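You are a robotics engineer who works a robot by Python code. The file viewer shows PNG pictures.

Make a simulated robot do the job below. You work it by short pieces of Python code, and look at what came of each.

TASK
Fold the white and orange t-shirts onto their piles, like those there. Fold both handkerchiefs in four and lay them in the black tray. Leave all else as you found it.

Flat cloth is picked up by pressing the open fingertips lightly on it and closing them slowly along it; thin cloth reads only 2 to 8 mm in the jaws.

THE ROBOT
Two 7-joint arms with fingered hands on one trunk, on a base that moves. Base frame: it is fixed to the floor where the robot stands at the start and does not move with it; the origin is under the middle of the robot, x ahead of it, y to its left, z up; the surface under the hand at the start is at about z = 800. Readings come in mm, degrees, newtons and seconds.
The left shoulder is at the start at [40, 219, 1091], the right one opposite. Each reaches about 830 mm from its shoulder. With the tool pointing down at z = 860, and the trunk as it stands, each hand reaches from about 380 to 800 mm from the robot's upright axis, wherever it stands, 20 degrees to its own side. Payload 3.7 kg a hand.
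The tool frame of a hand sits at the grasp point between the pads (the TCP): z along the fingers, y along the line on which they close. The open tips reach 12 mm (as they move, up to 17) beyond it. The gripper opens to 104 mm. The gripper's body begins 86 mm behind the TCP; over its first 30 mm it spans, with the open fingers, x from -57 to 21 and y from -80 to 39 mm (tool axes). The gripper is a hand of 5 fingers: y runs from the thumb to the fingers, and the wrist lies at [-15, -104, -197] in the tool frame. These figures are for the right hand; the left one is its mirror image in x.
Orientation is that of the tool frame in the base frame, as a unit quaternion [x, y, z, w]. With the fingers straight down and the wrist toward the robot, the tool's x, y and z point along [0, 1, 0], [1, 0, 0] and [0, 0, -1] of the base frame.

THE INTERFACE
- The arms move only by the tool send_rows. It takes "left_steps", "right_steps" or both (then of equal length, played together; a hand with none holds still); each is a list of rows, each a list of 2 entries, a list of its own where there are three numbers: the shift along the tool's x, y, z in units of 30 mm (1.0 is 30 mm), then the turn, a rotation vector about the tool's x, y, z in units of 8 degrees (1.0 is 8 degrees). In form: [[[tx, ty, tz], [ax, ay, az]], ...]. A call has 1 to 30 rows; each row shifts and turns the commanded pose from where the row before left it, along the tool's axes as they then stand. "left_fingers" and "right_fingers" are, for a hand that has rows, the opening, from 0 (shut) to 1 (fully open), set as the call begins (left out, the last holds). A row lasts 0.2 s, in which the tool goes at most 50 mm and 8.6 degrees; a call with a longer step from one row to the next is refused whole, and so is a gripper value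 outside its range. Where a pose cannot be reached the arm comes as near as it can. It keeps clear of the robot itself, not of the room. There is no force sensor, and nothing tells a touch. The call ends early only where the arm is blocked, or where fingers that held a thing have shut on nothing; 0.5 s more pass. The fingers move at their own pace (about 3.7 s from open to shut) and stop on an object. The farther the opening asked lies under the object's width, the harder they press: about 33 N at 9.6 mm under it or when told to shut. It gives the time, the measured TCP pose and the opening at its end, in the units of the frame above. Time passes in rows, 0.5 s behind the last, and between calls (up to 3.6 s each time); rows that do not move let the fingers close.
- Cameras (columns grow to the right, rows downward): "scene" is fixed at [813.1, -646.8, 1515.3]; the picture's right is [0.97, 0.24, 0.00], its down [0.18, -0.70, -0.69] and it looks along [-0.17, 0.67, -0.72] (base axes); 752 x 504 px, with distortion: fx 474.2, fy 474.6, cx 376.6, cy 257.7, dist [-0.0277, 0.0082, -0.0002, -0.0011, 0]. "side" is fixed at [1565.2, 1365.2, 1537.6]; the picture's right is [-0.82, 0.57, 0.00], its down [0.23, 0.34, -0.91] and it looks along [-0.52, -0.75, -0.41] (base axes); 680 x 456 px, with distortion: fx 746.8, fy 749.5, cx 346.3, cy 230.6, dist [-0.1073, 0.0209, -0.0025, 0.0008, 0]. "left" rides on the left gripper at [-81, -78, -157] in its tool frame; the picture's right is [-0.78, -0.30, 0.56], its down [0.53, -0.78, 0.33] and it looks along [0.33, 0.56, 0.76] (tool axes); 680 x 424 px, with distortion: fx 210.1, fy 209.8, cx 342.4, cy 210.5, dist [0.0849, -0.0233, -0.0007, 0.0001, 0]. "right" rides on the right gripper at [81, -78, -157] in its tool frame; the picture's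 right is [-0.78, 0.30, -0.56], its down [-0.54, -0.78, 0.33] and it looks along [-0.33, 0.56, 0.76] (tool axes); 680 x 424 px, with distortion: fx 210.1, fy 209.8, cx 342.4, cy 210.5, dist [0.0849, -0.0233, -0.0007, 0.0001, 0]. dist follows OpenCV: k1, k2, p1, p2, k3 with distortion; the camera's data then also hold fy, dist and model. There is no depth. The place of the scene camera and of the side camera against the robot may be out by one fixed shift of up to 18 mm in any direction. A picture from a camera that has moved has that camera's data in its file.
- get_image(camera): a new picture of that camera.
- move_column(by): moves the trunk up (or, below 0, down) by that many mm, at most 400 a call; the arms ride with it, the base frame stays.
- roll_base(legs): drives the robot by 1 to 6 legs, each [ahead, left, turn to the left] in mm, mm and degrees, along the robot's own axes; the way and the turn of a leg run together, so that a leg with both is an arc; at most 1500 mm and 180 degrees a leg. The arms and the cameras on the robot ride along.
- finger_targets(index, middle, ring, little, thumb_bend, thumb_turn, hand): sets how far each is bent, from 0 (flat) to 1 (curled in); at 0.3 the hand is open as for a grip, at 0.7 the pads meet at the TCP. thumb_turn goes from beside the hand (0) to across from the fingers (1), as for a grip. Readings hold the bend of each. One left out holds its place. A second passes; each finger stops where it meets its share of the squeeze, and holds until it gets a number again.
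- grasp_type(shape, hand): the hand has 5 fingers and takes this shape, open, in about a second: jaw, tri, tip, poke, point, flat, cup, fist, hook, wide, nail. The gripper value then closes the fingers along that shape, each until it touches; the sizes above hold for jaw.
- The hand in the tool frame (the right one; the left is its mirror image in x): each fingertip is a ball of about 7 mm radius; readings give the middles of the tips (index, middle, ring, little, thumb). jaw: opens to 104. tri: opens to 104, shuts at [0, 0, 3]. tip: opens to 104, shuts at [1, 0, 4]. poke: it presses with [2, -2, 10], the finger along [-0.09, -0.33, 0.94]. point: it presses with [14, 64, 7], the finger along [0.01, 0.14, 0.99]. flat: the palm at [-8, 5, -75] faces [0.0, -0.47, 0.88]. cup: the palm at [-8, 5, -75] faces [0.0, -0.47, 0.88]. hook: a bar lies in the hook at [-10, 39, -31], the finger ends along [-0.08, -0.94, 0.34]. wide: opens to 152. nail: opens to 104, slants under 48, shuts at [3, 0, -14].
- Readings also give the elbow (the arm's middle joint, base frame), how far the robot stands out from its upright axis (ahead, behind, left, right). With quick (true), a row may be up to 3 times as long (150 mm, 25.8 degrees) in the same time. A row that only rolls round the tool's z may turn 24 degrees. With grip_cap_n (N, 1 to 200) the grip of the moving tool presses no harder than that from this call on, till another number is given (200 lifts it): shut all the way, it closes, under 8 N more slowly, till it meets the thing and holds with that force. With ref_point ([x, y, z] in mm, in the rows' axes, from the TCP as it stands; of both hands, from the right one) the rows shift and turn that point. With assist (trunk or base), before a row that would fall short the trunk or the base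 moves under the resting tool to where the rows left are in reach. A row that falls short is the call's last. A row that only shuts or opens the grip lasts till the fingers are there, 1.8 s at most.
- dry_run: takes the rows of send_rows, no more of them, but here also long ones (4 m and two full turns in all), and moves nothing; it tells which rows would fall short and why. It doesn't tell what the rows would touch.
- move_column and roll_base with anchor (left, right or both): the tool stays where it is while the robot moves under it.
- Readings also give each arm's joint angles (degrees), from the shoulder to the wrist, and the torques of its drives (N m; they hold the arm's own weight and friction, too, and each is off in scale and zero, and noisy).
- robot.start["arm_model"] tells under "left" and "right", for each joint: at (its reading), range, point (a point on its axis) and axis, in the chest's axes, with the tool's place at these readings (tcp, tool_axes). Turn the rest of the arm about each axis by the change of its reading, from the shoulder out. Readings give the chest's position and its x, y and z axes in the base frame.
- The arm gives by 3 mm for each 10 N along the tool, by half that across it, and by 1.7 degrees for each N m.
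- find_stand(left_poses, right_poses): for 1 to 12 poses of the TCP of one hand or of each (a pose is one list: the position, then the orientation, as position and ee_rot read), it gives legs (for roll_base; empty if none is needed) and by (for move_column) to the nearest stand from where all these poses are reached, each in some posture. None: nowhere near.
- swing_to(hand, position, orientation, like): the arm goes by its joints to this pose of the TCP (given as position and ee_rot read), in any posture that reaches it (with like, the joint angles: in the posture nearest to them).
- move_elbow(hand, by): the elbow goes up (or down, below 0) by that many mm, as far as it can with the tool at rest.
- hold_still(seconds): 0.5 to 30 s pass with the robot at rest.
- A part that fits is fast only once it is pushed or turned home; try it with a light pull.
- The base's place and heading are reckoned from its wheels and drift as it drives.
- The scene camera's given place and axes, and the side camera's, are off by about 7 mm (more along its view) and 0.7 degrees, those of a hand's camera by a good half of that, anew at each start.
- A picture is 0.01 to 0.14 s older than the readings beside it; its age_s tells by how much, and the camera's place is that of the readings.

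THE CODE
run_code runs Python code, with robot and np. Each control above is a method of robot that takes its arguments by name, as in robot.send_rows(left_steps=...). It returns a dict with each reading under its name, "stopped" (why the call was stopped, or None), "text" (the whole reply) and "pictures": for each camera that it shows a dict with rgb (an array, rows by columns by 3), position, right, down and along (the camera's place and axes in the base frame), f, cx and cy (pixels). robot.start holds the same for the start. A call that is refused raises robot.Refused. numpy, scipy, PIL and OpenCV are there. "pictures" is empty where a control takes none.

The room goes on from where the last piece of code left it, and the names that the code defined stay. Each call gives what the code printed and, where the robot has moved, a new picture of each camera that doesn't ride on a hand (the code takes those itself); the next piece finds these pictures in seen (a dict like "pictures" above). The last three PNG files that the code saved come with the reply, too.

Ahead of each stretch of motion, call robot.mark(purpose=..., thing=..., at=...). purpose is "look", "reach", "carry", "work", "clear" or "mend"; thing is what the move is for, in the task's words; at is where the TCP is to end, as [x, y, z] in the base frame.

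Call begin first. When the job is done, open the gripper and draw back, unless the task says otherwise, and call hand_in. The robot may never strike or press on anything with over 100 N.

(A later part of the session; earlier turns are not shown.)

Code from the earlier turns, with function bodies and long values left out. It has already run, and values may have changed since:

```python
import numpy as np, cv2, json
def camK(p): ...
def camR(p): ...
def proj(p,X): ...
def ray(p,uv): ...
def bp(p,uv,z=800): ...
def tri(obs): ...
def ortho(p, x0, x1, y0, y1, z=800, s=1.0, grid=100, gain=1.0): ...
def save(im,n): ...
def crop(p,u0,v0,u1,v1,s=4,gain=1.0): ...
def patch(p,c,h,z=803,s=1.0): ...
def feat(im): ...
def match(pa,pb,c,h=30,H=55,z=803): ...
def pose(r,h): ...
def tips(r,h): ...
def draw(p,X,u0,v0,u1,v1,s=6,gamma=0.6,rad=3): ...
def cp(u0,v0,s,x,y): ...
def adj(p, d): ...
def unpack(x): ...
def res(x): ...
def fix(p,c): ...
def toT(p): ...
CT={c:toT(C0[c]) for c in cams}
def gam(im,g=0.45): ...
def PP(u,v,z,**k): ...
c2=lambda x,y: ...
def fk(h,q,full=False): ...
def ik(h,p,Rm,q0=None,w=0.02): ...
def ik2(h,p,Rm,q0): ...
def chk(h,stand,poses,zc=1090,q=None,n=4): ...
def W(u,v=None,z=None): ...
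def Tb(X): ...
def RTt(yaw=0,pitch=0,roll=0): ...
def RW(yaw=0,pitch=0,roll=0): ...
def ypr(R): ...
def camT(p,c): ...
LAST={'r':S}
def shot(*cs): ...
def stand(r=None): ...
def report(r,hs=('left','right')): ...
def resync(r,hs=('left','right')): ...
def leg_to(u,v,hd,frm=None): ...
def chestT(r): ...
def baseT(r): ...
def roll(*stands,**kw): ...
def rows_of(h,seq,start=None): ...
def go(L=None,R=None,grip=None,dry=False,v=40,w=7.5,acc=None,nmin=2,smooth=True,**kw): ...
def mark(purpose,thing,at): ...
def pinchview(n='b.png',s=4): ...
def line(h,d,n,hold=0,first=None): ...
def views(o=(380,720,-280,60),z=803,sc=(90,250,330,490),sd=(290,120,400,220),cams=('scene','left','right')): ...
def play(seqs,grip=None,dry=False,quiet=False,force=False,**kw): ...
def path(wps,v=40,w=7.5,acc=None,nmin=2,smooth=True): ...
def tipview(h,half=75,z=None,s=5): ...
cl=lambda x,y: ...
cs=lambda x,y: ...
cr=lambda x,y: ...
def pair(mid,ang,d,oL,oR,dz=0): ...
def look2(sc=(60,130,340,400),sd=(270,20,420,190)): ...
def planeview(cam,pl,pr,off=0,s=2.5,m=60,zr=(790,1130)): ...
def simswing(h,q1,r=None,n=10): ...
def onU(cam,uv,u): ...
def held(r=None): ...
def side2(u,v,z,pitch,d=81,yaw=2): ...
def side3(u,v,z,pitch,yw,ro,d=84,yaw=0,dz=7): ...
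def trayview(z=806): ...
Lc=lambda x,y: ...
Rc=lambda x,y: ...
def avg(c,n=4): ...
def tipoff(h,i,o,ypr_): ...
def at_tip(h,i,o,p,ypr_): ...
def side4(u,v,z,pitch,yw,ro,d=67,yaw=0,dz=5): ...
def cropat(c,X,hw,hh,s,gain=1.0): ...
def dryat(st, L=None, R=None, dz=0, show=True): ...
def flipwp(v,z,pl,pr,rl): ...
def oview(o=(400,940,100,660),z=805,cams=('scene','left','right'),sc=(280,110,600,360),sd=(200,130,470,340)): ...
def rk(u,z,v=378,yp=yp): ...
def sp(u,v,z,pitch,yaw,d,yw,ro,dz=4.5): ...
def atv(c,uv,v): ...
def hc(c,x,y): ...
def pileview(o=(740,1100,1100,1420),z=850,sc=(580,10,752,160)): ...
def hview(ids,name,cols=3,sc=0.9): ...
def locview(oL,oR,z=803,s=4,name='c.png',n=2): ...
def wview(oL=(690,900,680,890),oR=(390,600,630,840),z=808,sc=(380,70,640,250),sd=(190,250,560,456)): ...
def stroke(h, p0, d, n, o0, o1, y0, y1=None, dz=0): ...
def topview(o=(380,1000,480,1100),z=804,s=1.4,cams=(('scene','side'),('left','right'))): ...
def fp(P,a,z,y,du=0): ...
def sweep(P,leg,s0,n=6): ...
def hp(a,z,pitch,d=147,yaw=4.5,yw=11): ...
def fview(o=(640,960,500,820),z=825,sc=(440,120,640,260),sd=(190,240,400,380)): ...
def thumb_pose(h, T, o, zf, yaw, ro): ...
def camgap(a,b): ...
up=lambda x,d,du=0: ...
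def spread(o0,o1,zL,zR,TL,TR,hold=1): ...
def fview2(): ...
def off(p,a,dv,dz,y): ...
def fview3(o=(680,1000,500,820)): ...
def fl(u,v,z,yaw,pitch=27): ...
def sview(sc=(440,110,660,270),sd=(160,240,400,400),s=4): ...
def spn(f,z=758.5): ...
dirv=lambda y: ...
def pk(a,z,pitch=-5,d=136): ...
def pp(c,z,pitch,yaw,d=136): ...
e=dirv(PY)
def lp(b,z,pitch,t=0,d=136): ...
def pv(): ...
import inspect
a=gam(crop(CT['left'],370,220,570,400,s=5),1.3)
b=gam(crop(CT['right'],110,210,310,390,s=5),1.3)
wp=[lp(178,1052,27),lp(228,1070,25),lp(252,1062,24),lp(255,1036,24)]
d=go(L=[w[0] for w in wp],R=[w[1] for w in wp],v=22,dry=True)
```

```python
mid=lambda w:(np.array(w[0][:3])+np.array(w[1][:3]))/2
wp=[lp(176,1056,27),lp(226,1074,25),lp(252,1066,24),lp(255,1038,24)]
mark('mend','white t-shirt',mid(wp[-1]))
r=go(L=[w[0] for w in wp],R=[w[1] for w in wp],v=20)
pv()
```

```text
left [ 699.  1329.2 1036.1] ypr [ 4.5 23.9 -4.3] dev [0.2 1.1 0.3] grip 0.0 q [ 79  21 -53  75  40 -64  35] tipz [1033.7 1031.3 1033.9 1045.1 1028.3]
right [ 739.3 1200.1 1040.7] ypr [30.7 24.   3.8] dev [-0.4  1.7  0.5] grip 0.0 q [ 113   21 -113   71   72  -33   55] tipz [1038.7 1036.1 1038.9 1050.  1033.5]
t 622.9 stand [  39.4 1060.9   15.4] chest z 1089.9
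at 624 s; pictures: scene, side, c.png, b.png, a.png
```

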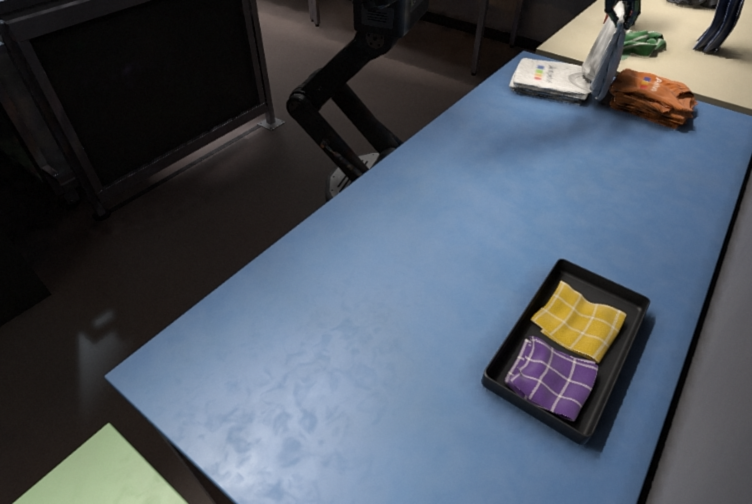

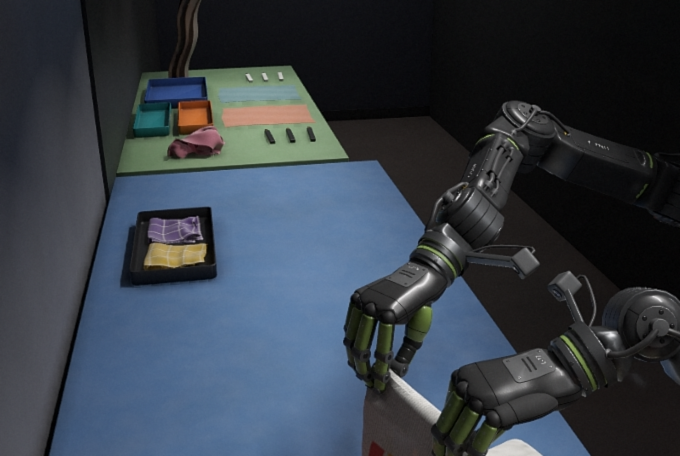

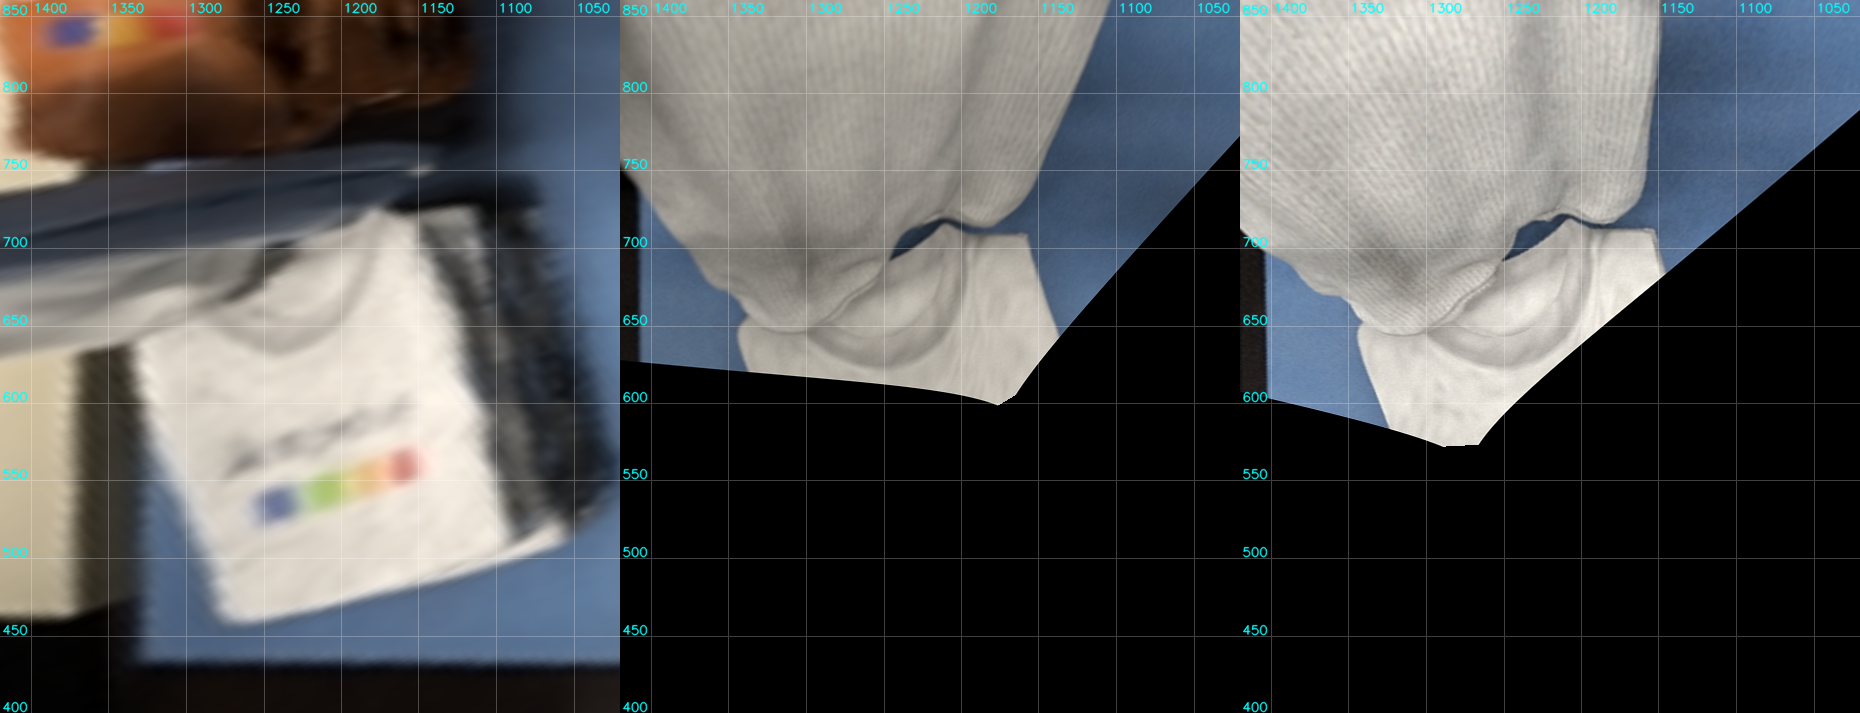

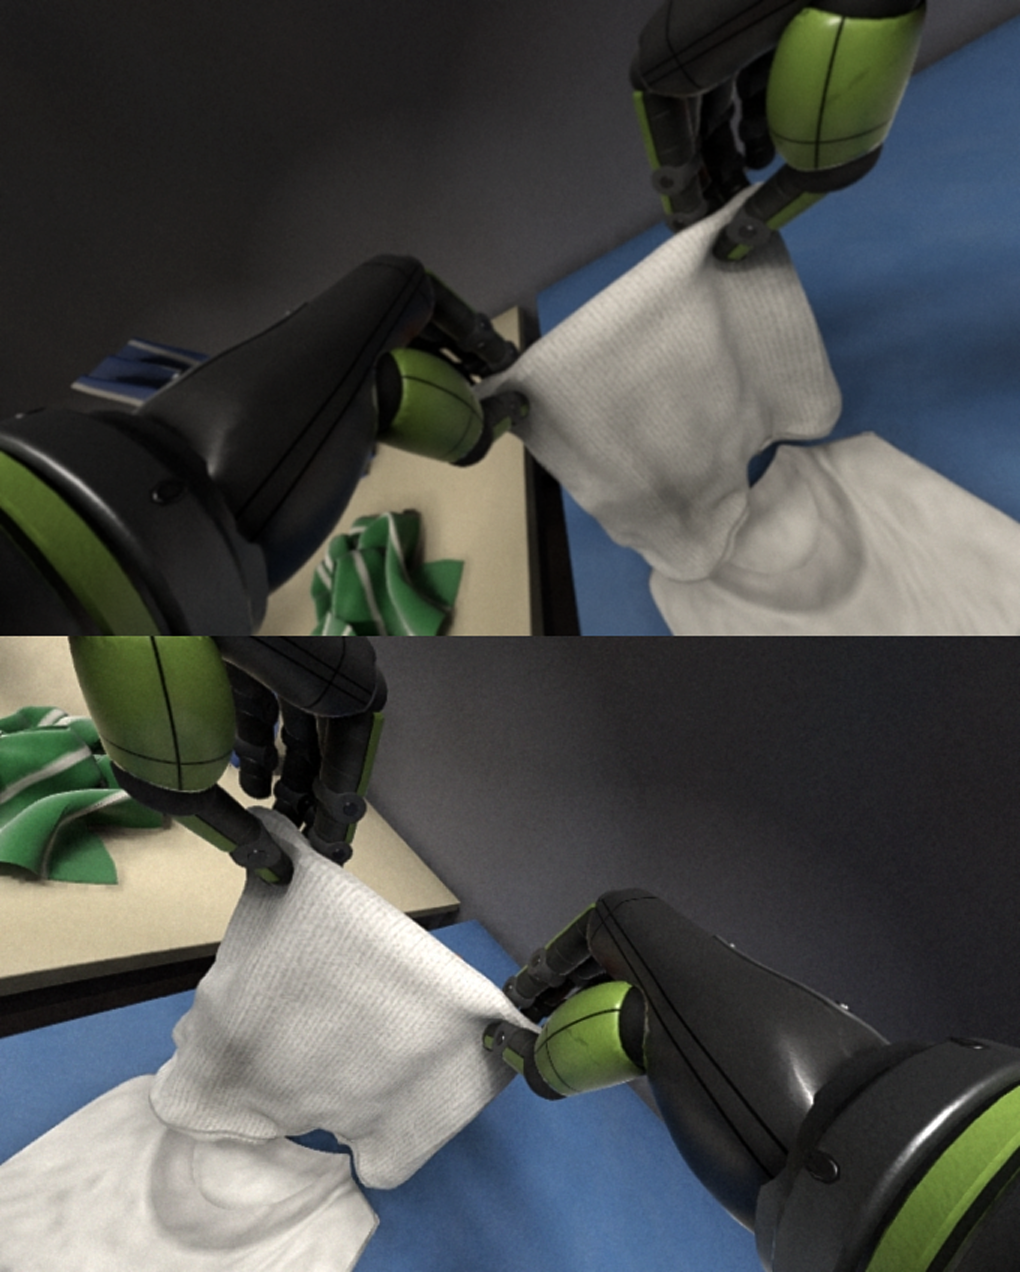

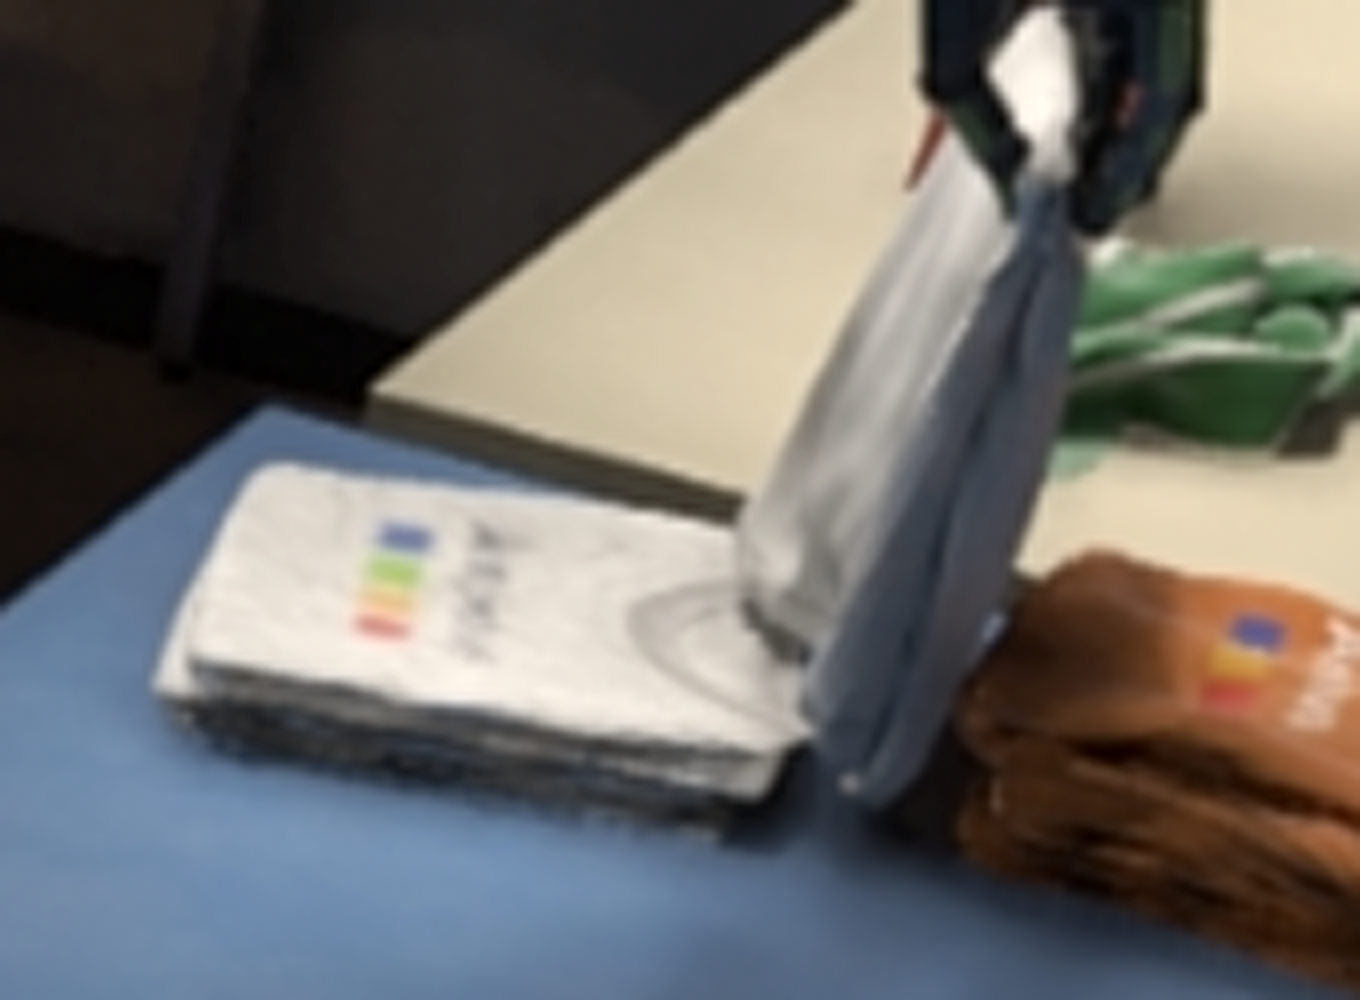

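```python
mark('carry','white t-shirt',mid(lp(12,862,39)))
wp=[lp(222,1033,25),lp(186,1022,27),lp(143,997,29),lp(105,966,31)]
r=go(L=[w[0] for w in wp],R=[w[1] for w in wp],v=20)
pv()
```

```text
left [ 555.3 1284.1  964.4] ypr [ 4.5 30.7 -3.8] dev [-0.4  1.2  0.6] grip 0.0 q [ 59  36 -55 120  19 -74  58] tipz [962.2 960.5 962.8 973.4 955. ]
right [ 595.8 1153.9  968.7] ypr [30.5 30.6  4. ] dev [-0.8  0.7  0.4] grip 0.0 q [ 107   39 -111  117   24  -54   96] tipz [967.2 964.7 966.8 977.6 960.2]
t 626.4 stand [  39.4 1060.9   15.4] chest z 1088.7
at 627 s; pictures: scene, side, c.png, b.png, a.png
```

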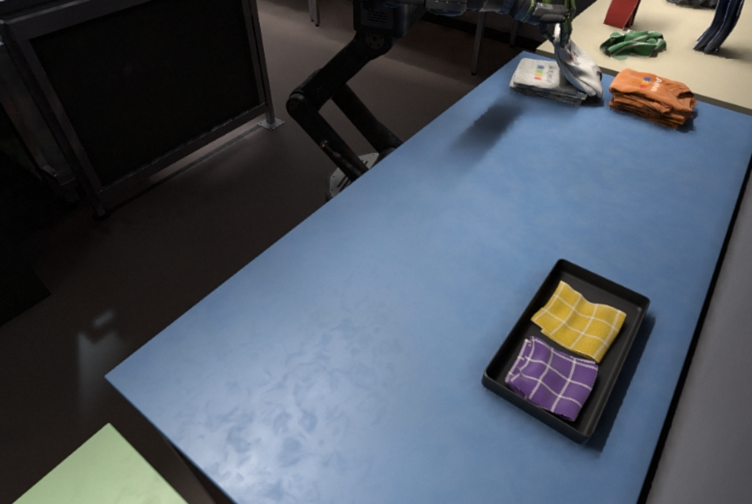

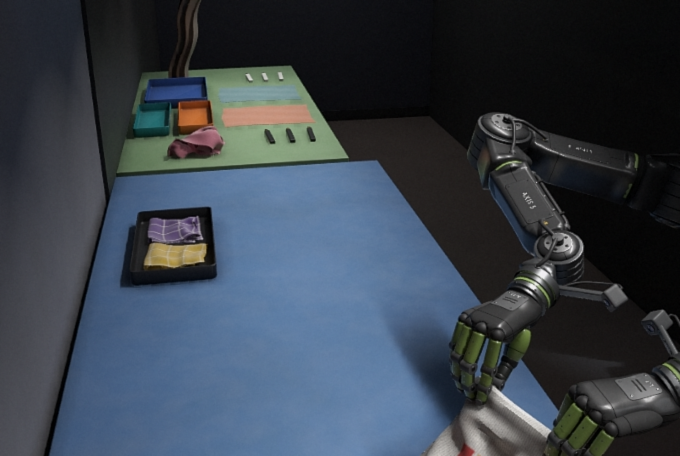

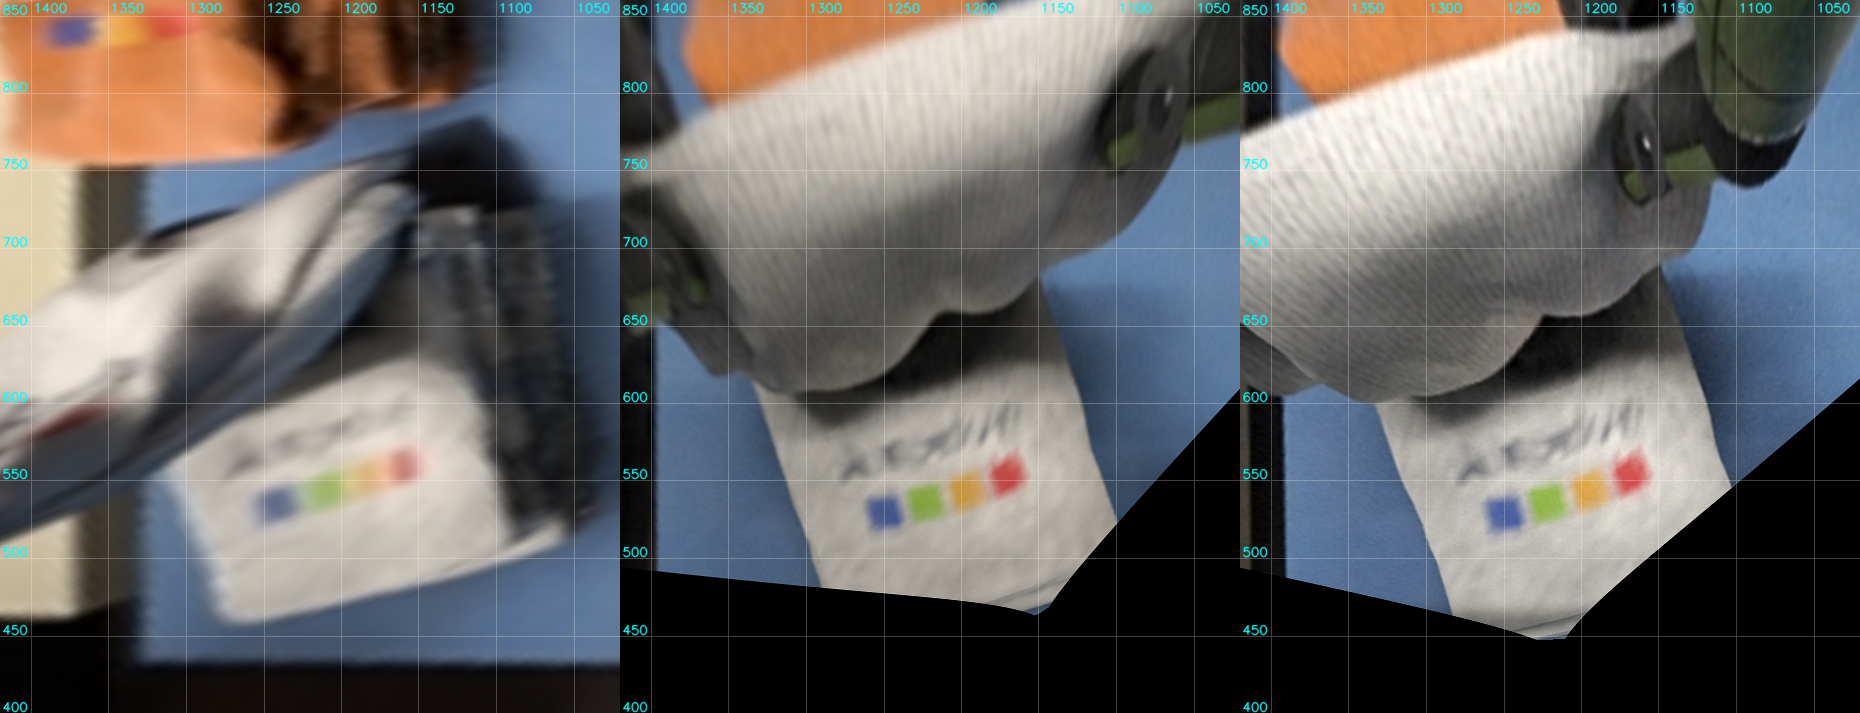

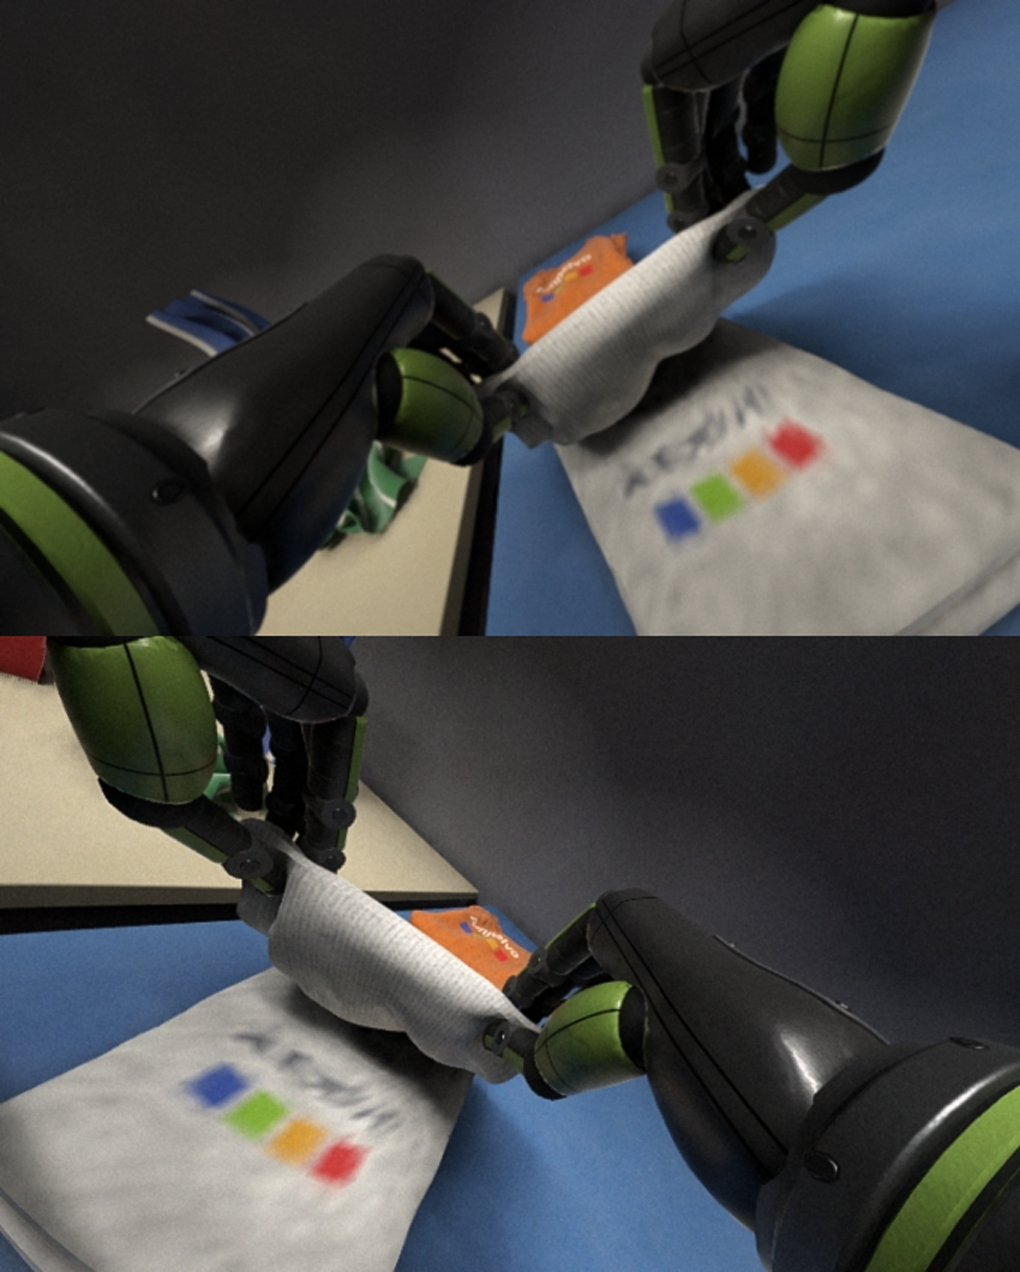

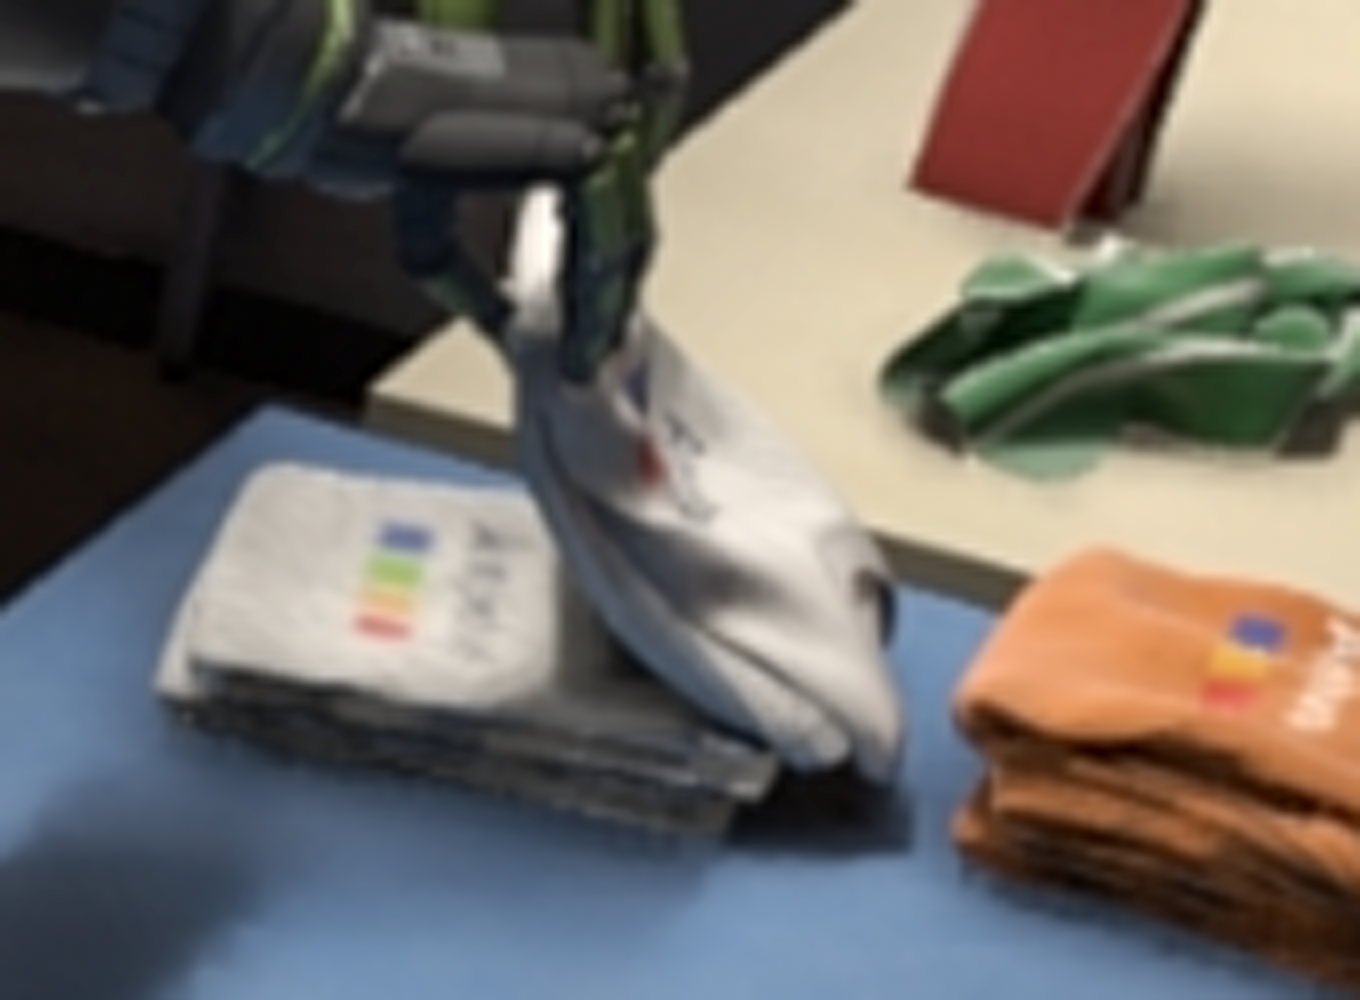

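```python
wp=[lp(66,934,34),lp(35,899,37),lp(16,866,39)]
r=go(L=[w[0] for w in wp],R=[w[1] for w in wp],v=18)
pv()
```

```text
left [ 470.2 1257.4  865.2] ypr [ 4.8 38.7 -4. ] dev [-0.6  1.3  1.5] grip 0.0 q [ 36  42 -64 134 -16 -69  71] tipz [863.7 862.8 864.  873.6 854. ]
right [ 510.6 1127.1  869.7] ypr [30.4 38.8  4.1] dev [-1.1  0.6  1.5] grip 0.0 q [  87   41 -118  132  -14  -74  110] tipz [869.3 866.1 867.8 878.1 859.6]
t 633.4 stand [  39.4 1060.9   15.4] chest z 1088.2
at 634 s; pictures: scene, side, c.png, b.png, a.png
```

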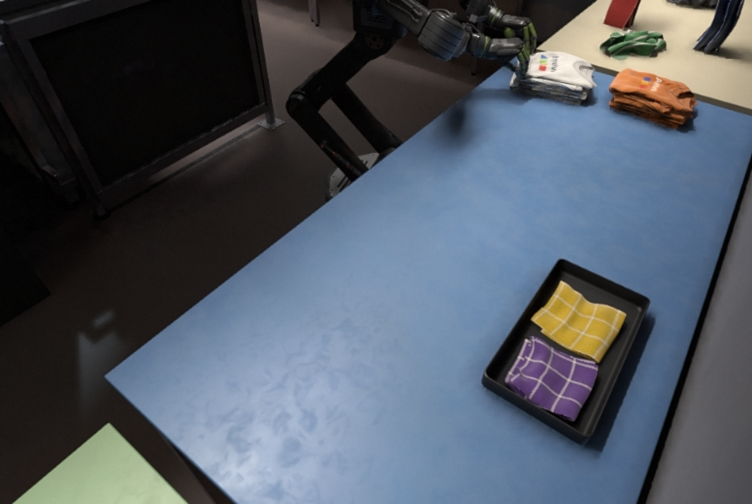

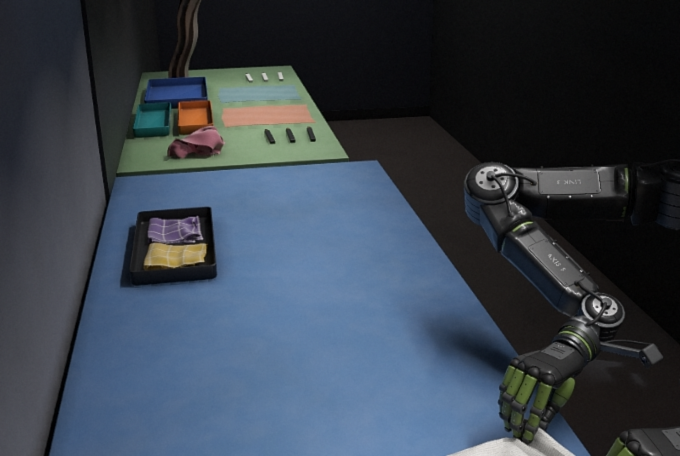

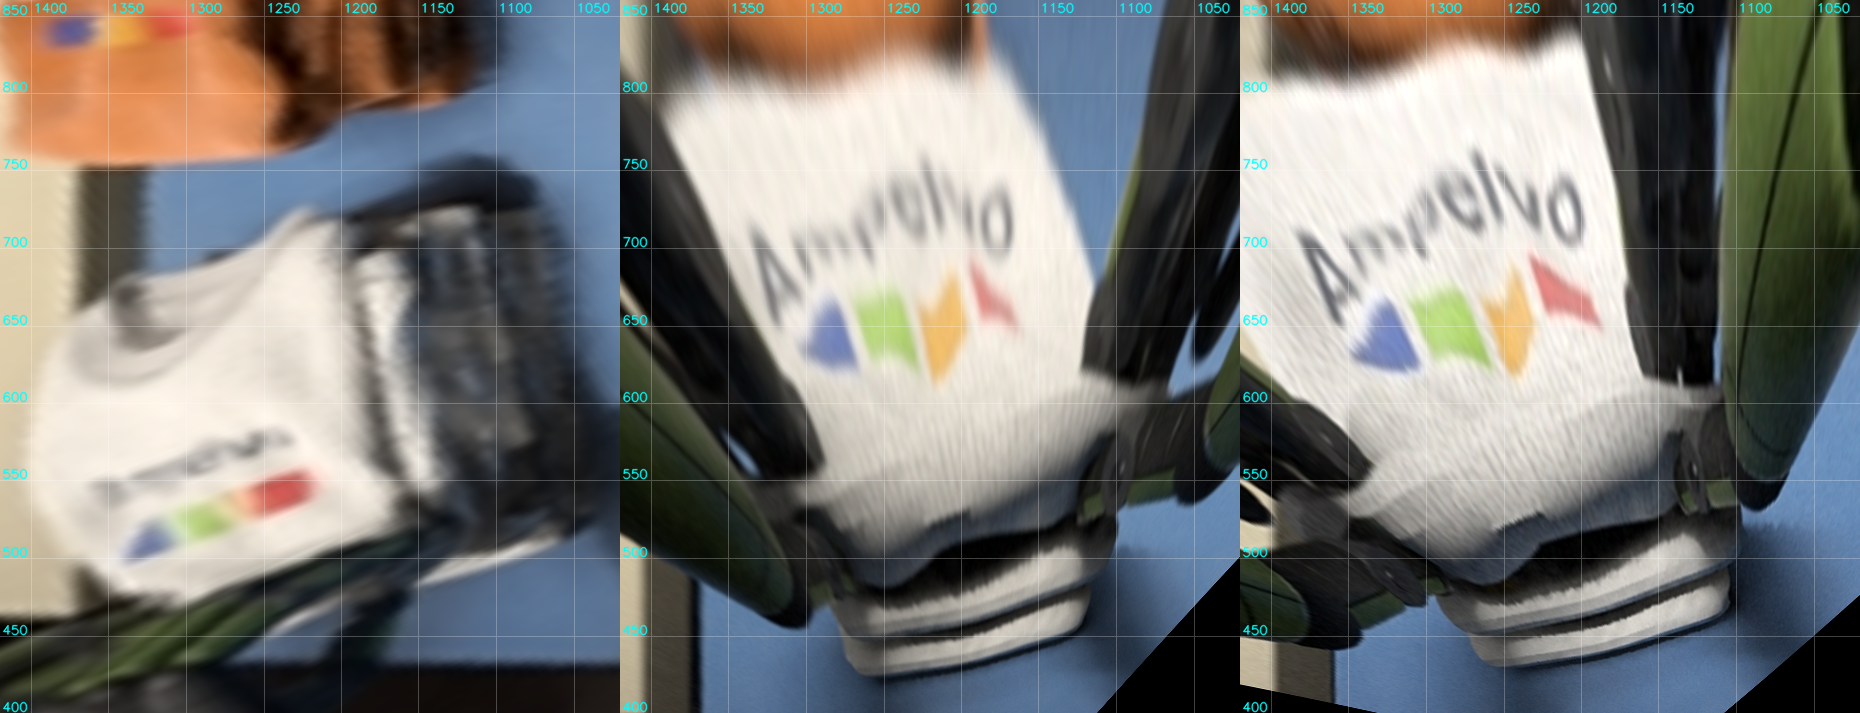

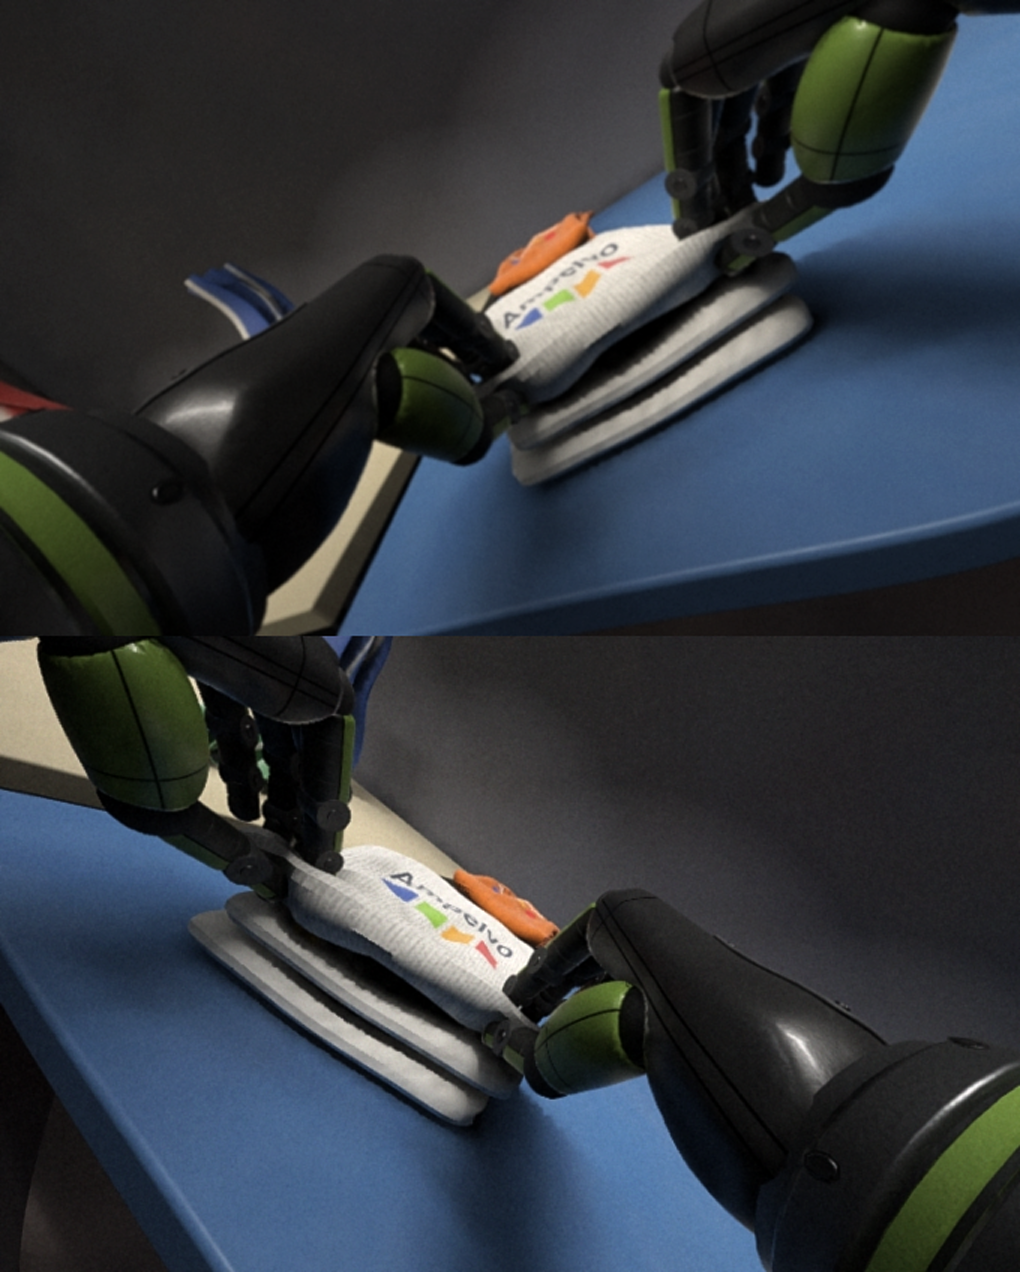

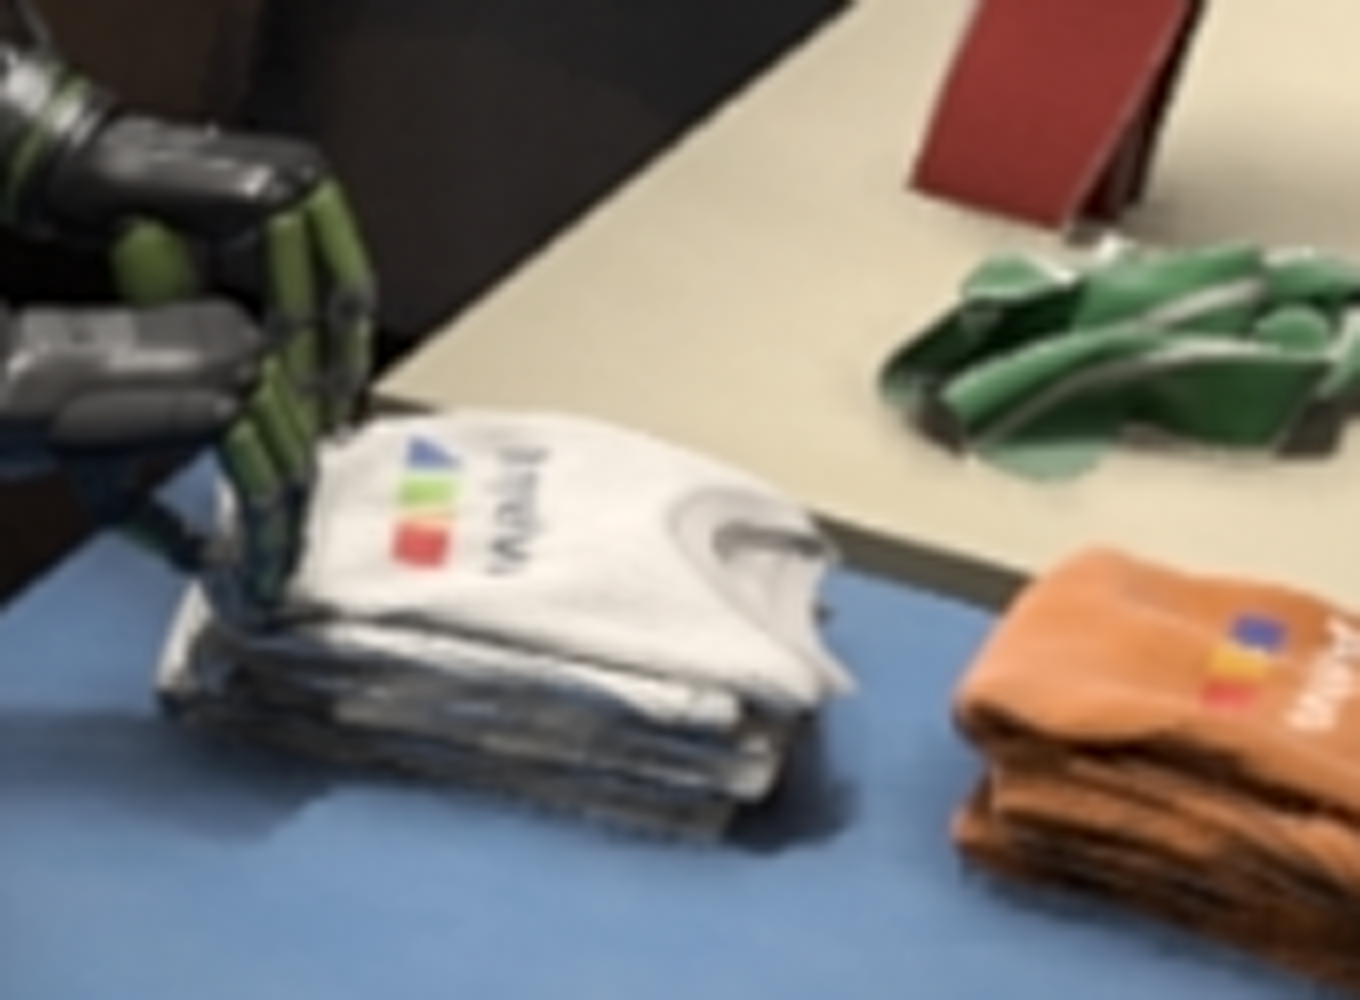

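```python
wp=[lp(9,868,39),lp(-8,888,36),lp(-14,925,30),lp(5,960,27)]
d=go(L=[w[0] for w in wp],R=[w[1] for w in wp],v=22,dry=True)
print([round(float(camgap(*w)),0) if np.isscalar(camgap(*w)) else camgap(*w) for w in wp])
```

```text
8 rows: every row is in reach
[73.0, 71.0, 67.0, 64.0]
at 638 s; pictures: scene, side
```

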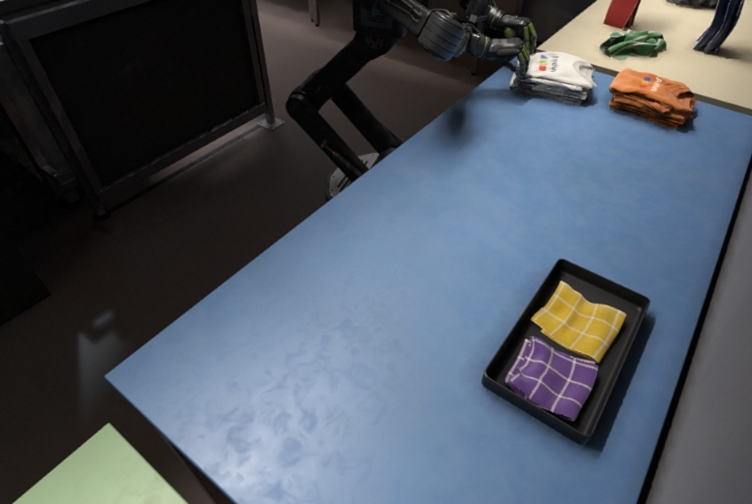

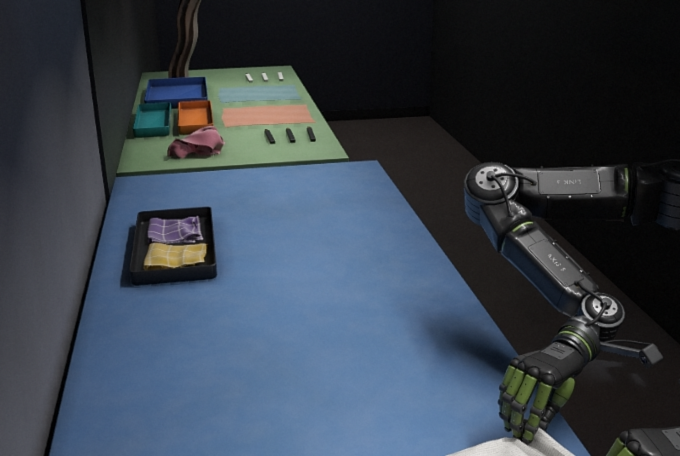

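```python
wp=[lp(-8,888,36),lp(-14,922,30),lp(0,950,27)]
mark('clear','white t-shirt',mid(wp[-1]))
dd=np.array([-7*e[0],-7*e[1],2.0])
try:
    r=play({h:line(h,dd,5) for h in ('left','right')},grip=34)
except RuntimeError as ex: print(ex)
print(LAST['r'].keys())
pv()
```

```text
left [ 464.2 1254.9  866.5] ypr [ 4.8 38.6 -4.2] dev [0.1 0.8 0.8] grip 34.8 q [ 35  42 -64 135 -17 -70  71] tipz [879.1 878.2 879.8 890.8 848.2]
right [ 504.6 1125.2  870.4] ypr [30.2 38.9  4. ] dev [-0.4  0.9  0.2] grip 36.0 q [  86   41 -118  134  -14  -75  110] tipz [882.9 882.2 883.  894.8 851.4]
t 640.1 stand [  39.4 1060.9   15.4] chest z 1088.1
dict_keys(['stopped', 'text', 'clock', 'left_position', 'left_ee_rot', 'left_grip_width', 'left_shape', 'left_bend', 'left_fingertips', 'left_joint angles', 'left_joint torques', 'left_elbow', 'right_position', 'right_ee_rot', 'right_grip_width', 'right_shape', 'right_bend', 'right_fingertips', 'right_joint angles', 'right_joint torques', 'right_elbow', "left joints allow a turn about the tool's z of", "right joints allow a turn about the tool's z of", 'trunk travel left (down, up)', 'robot x, y, heading', 'stands out', 'chest position', 'chest axes', 'pictures'])
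at 640 s; pictures: scene, side, c.png, b.png, a.png
```

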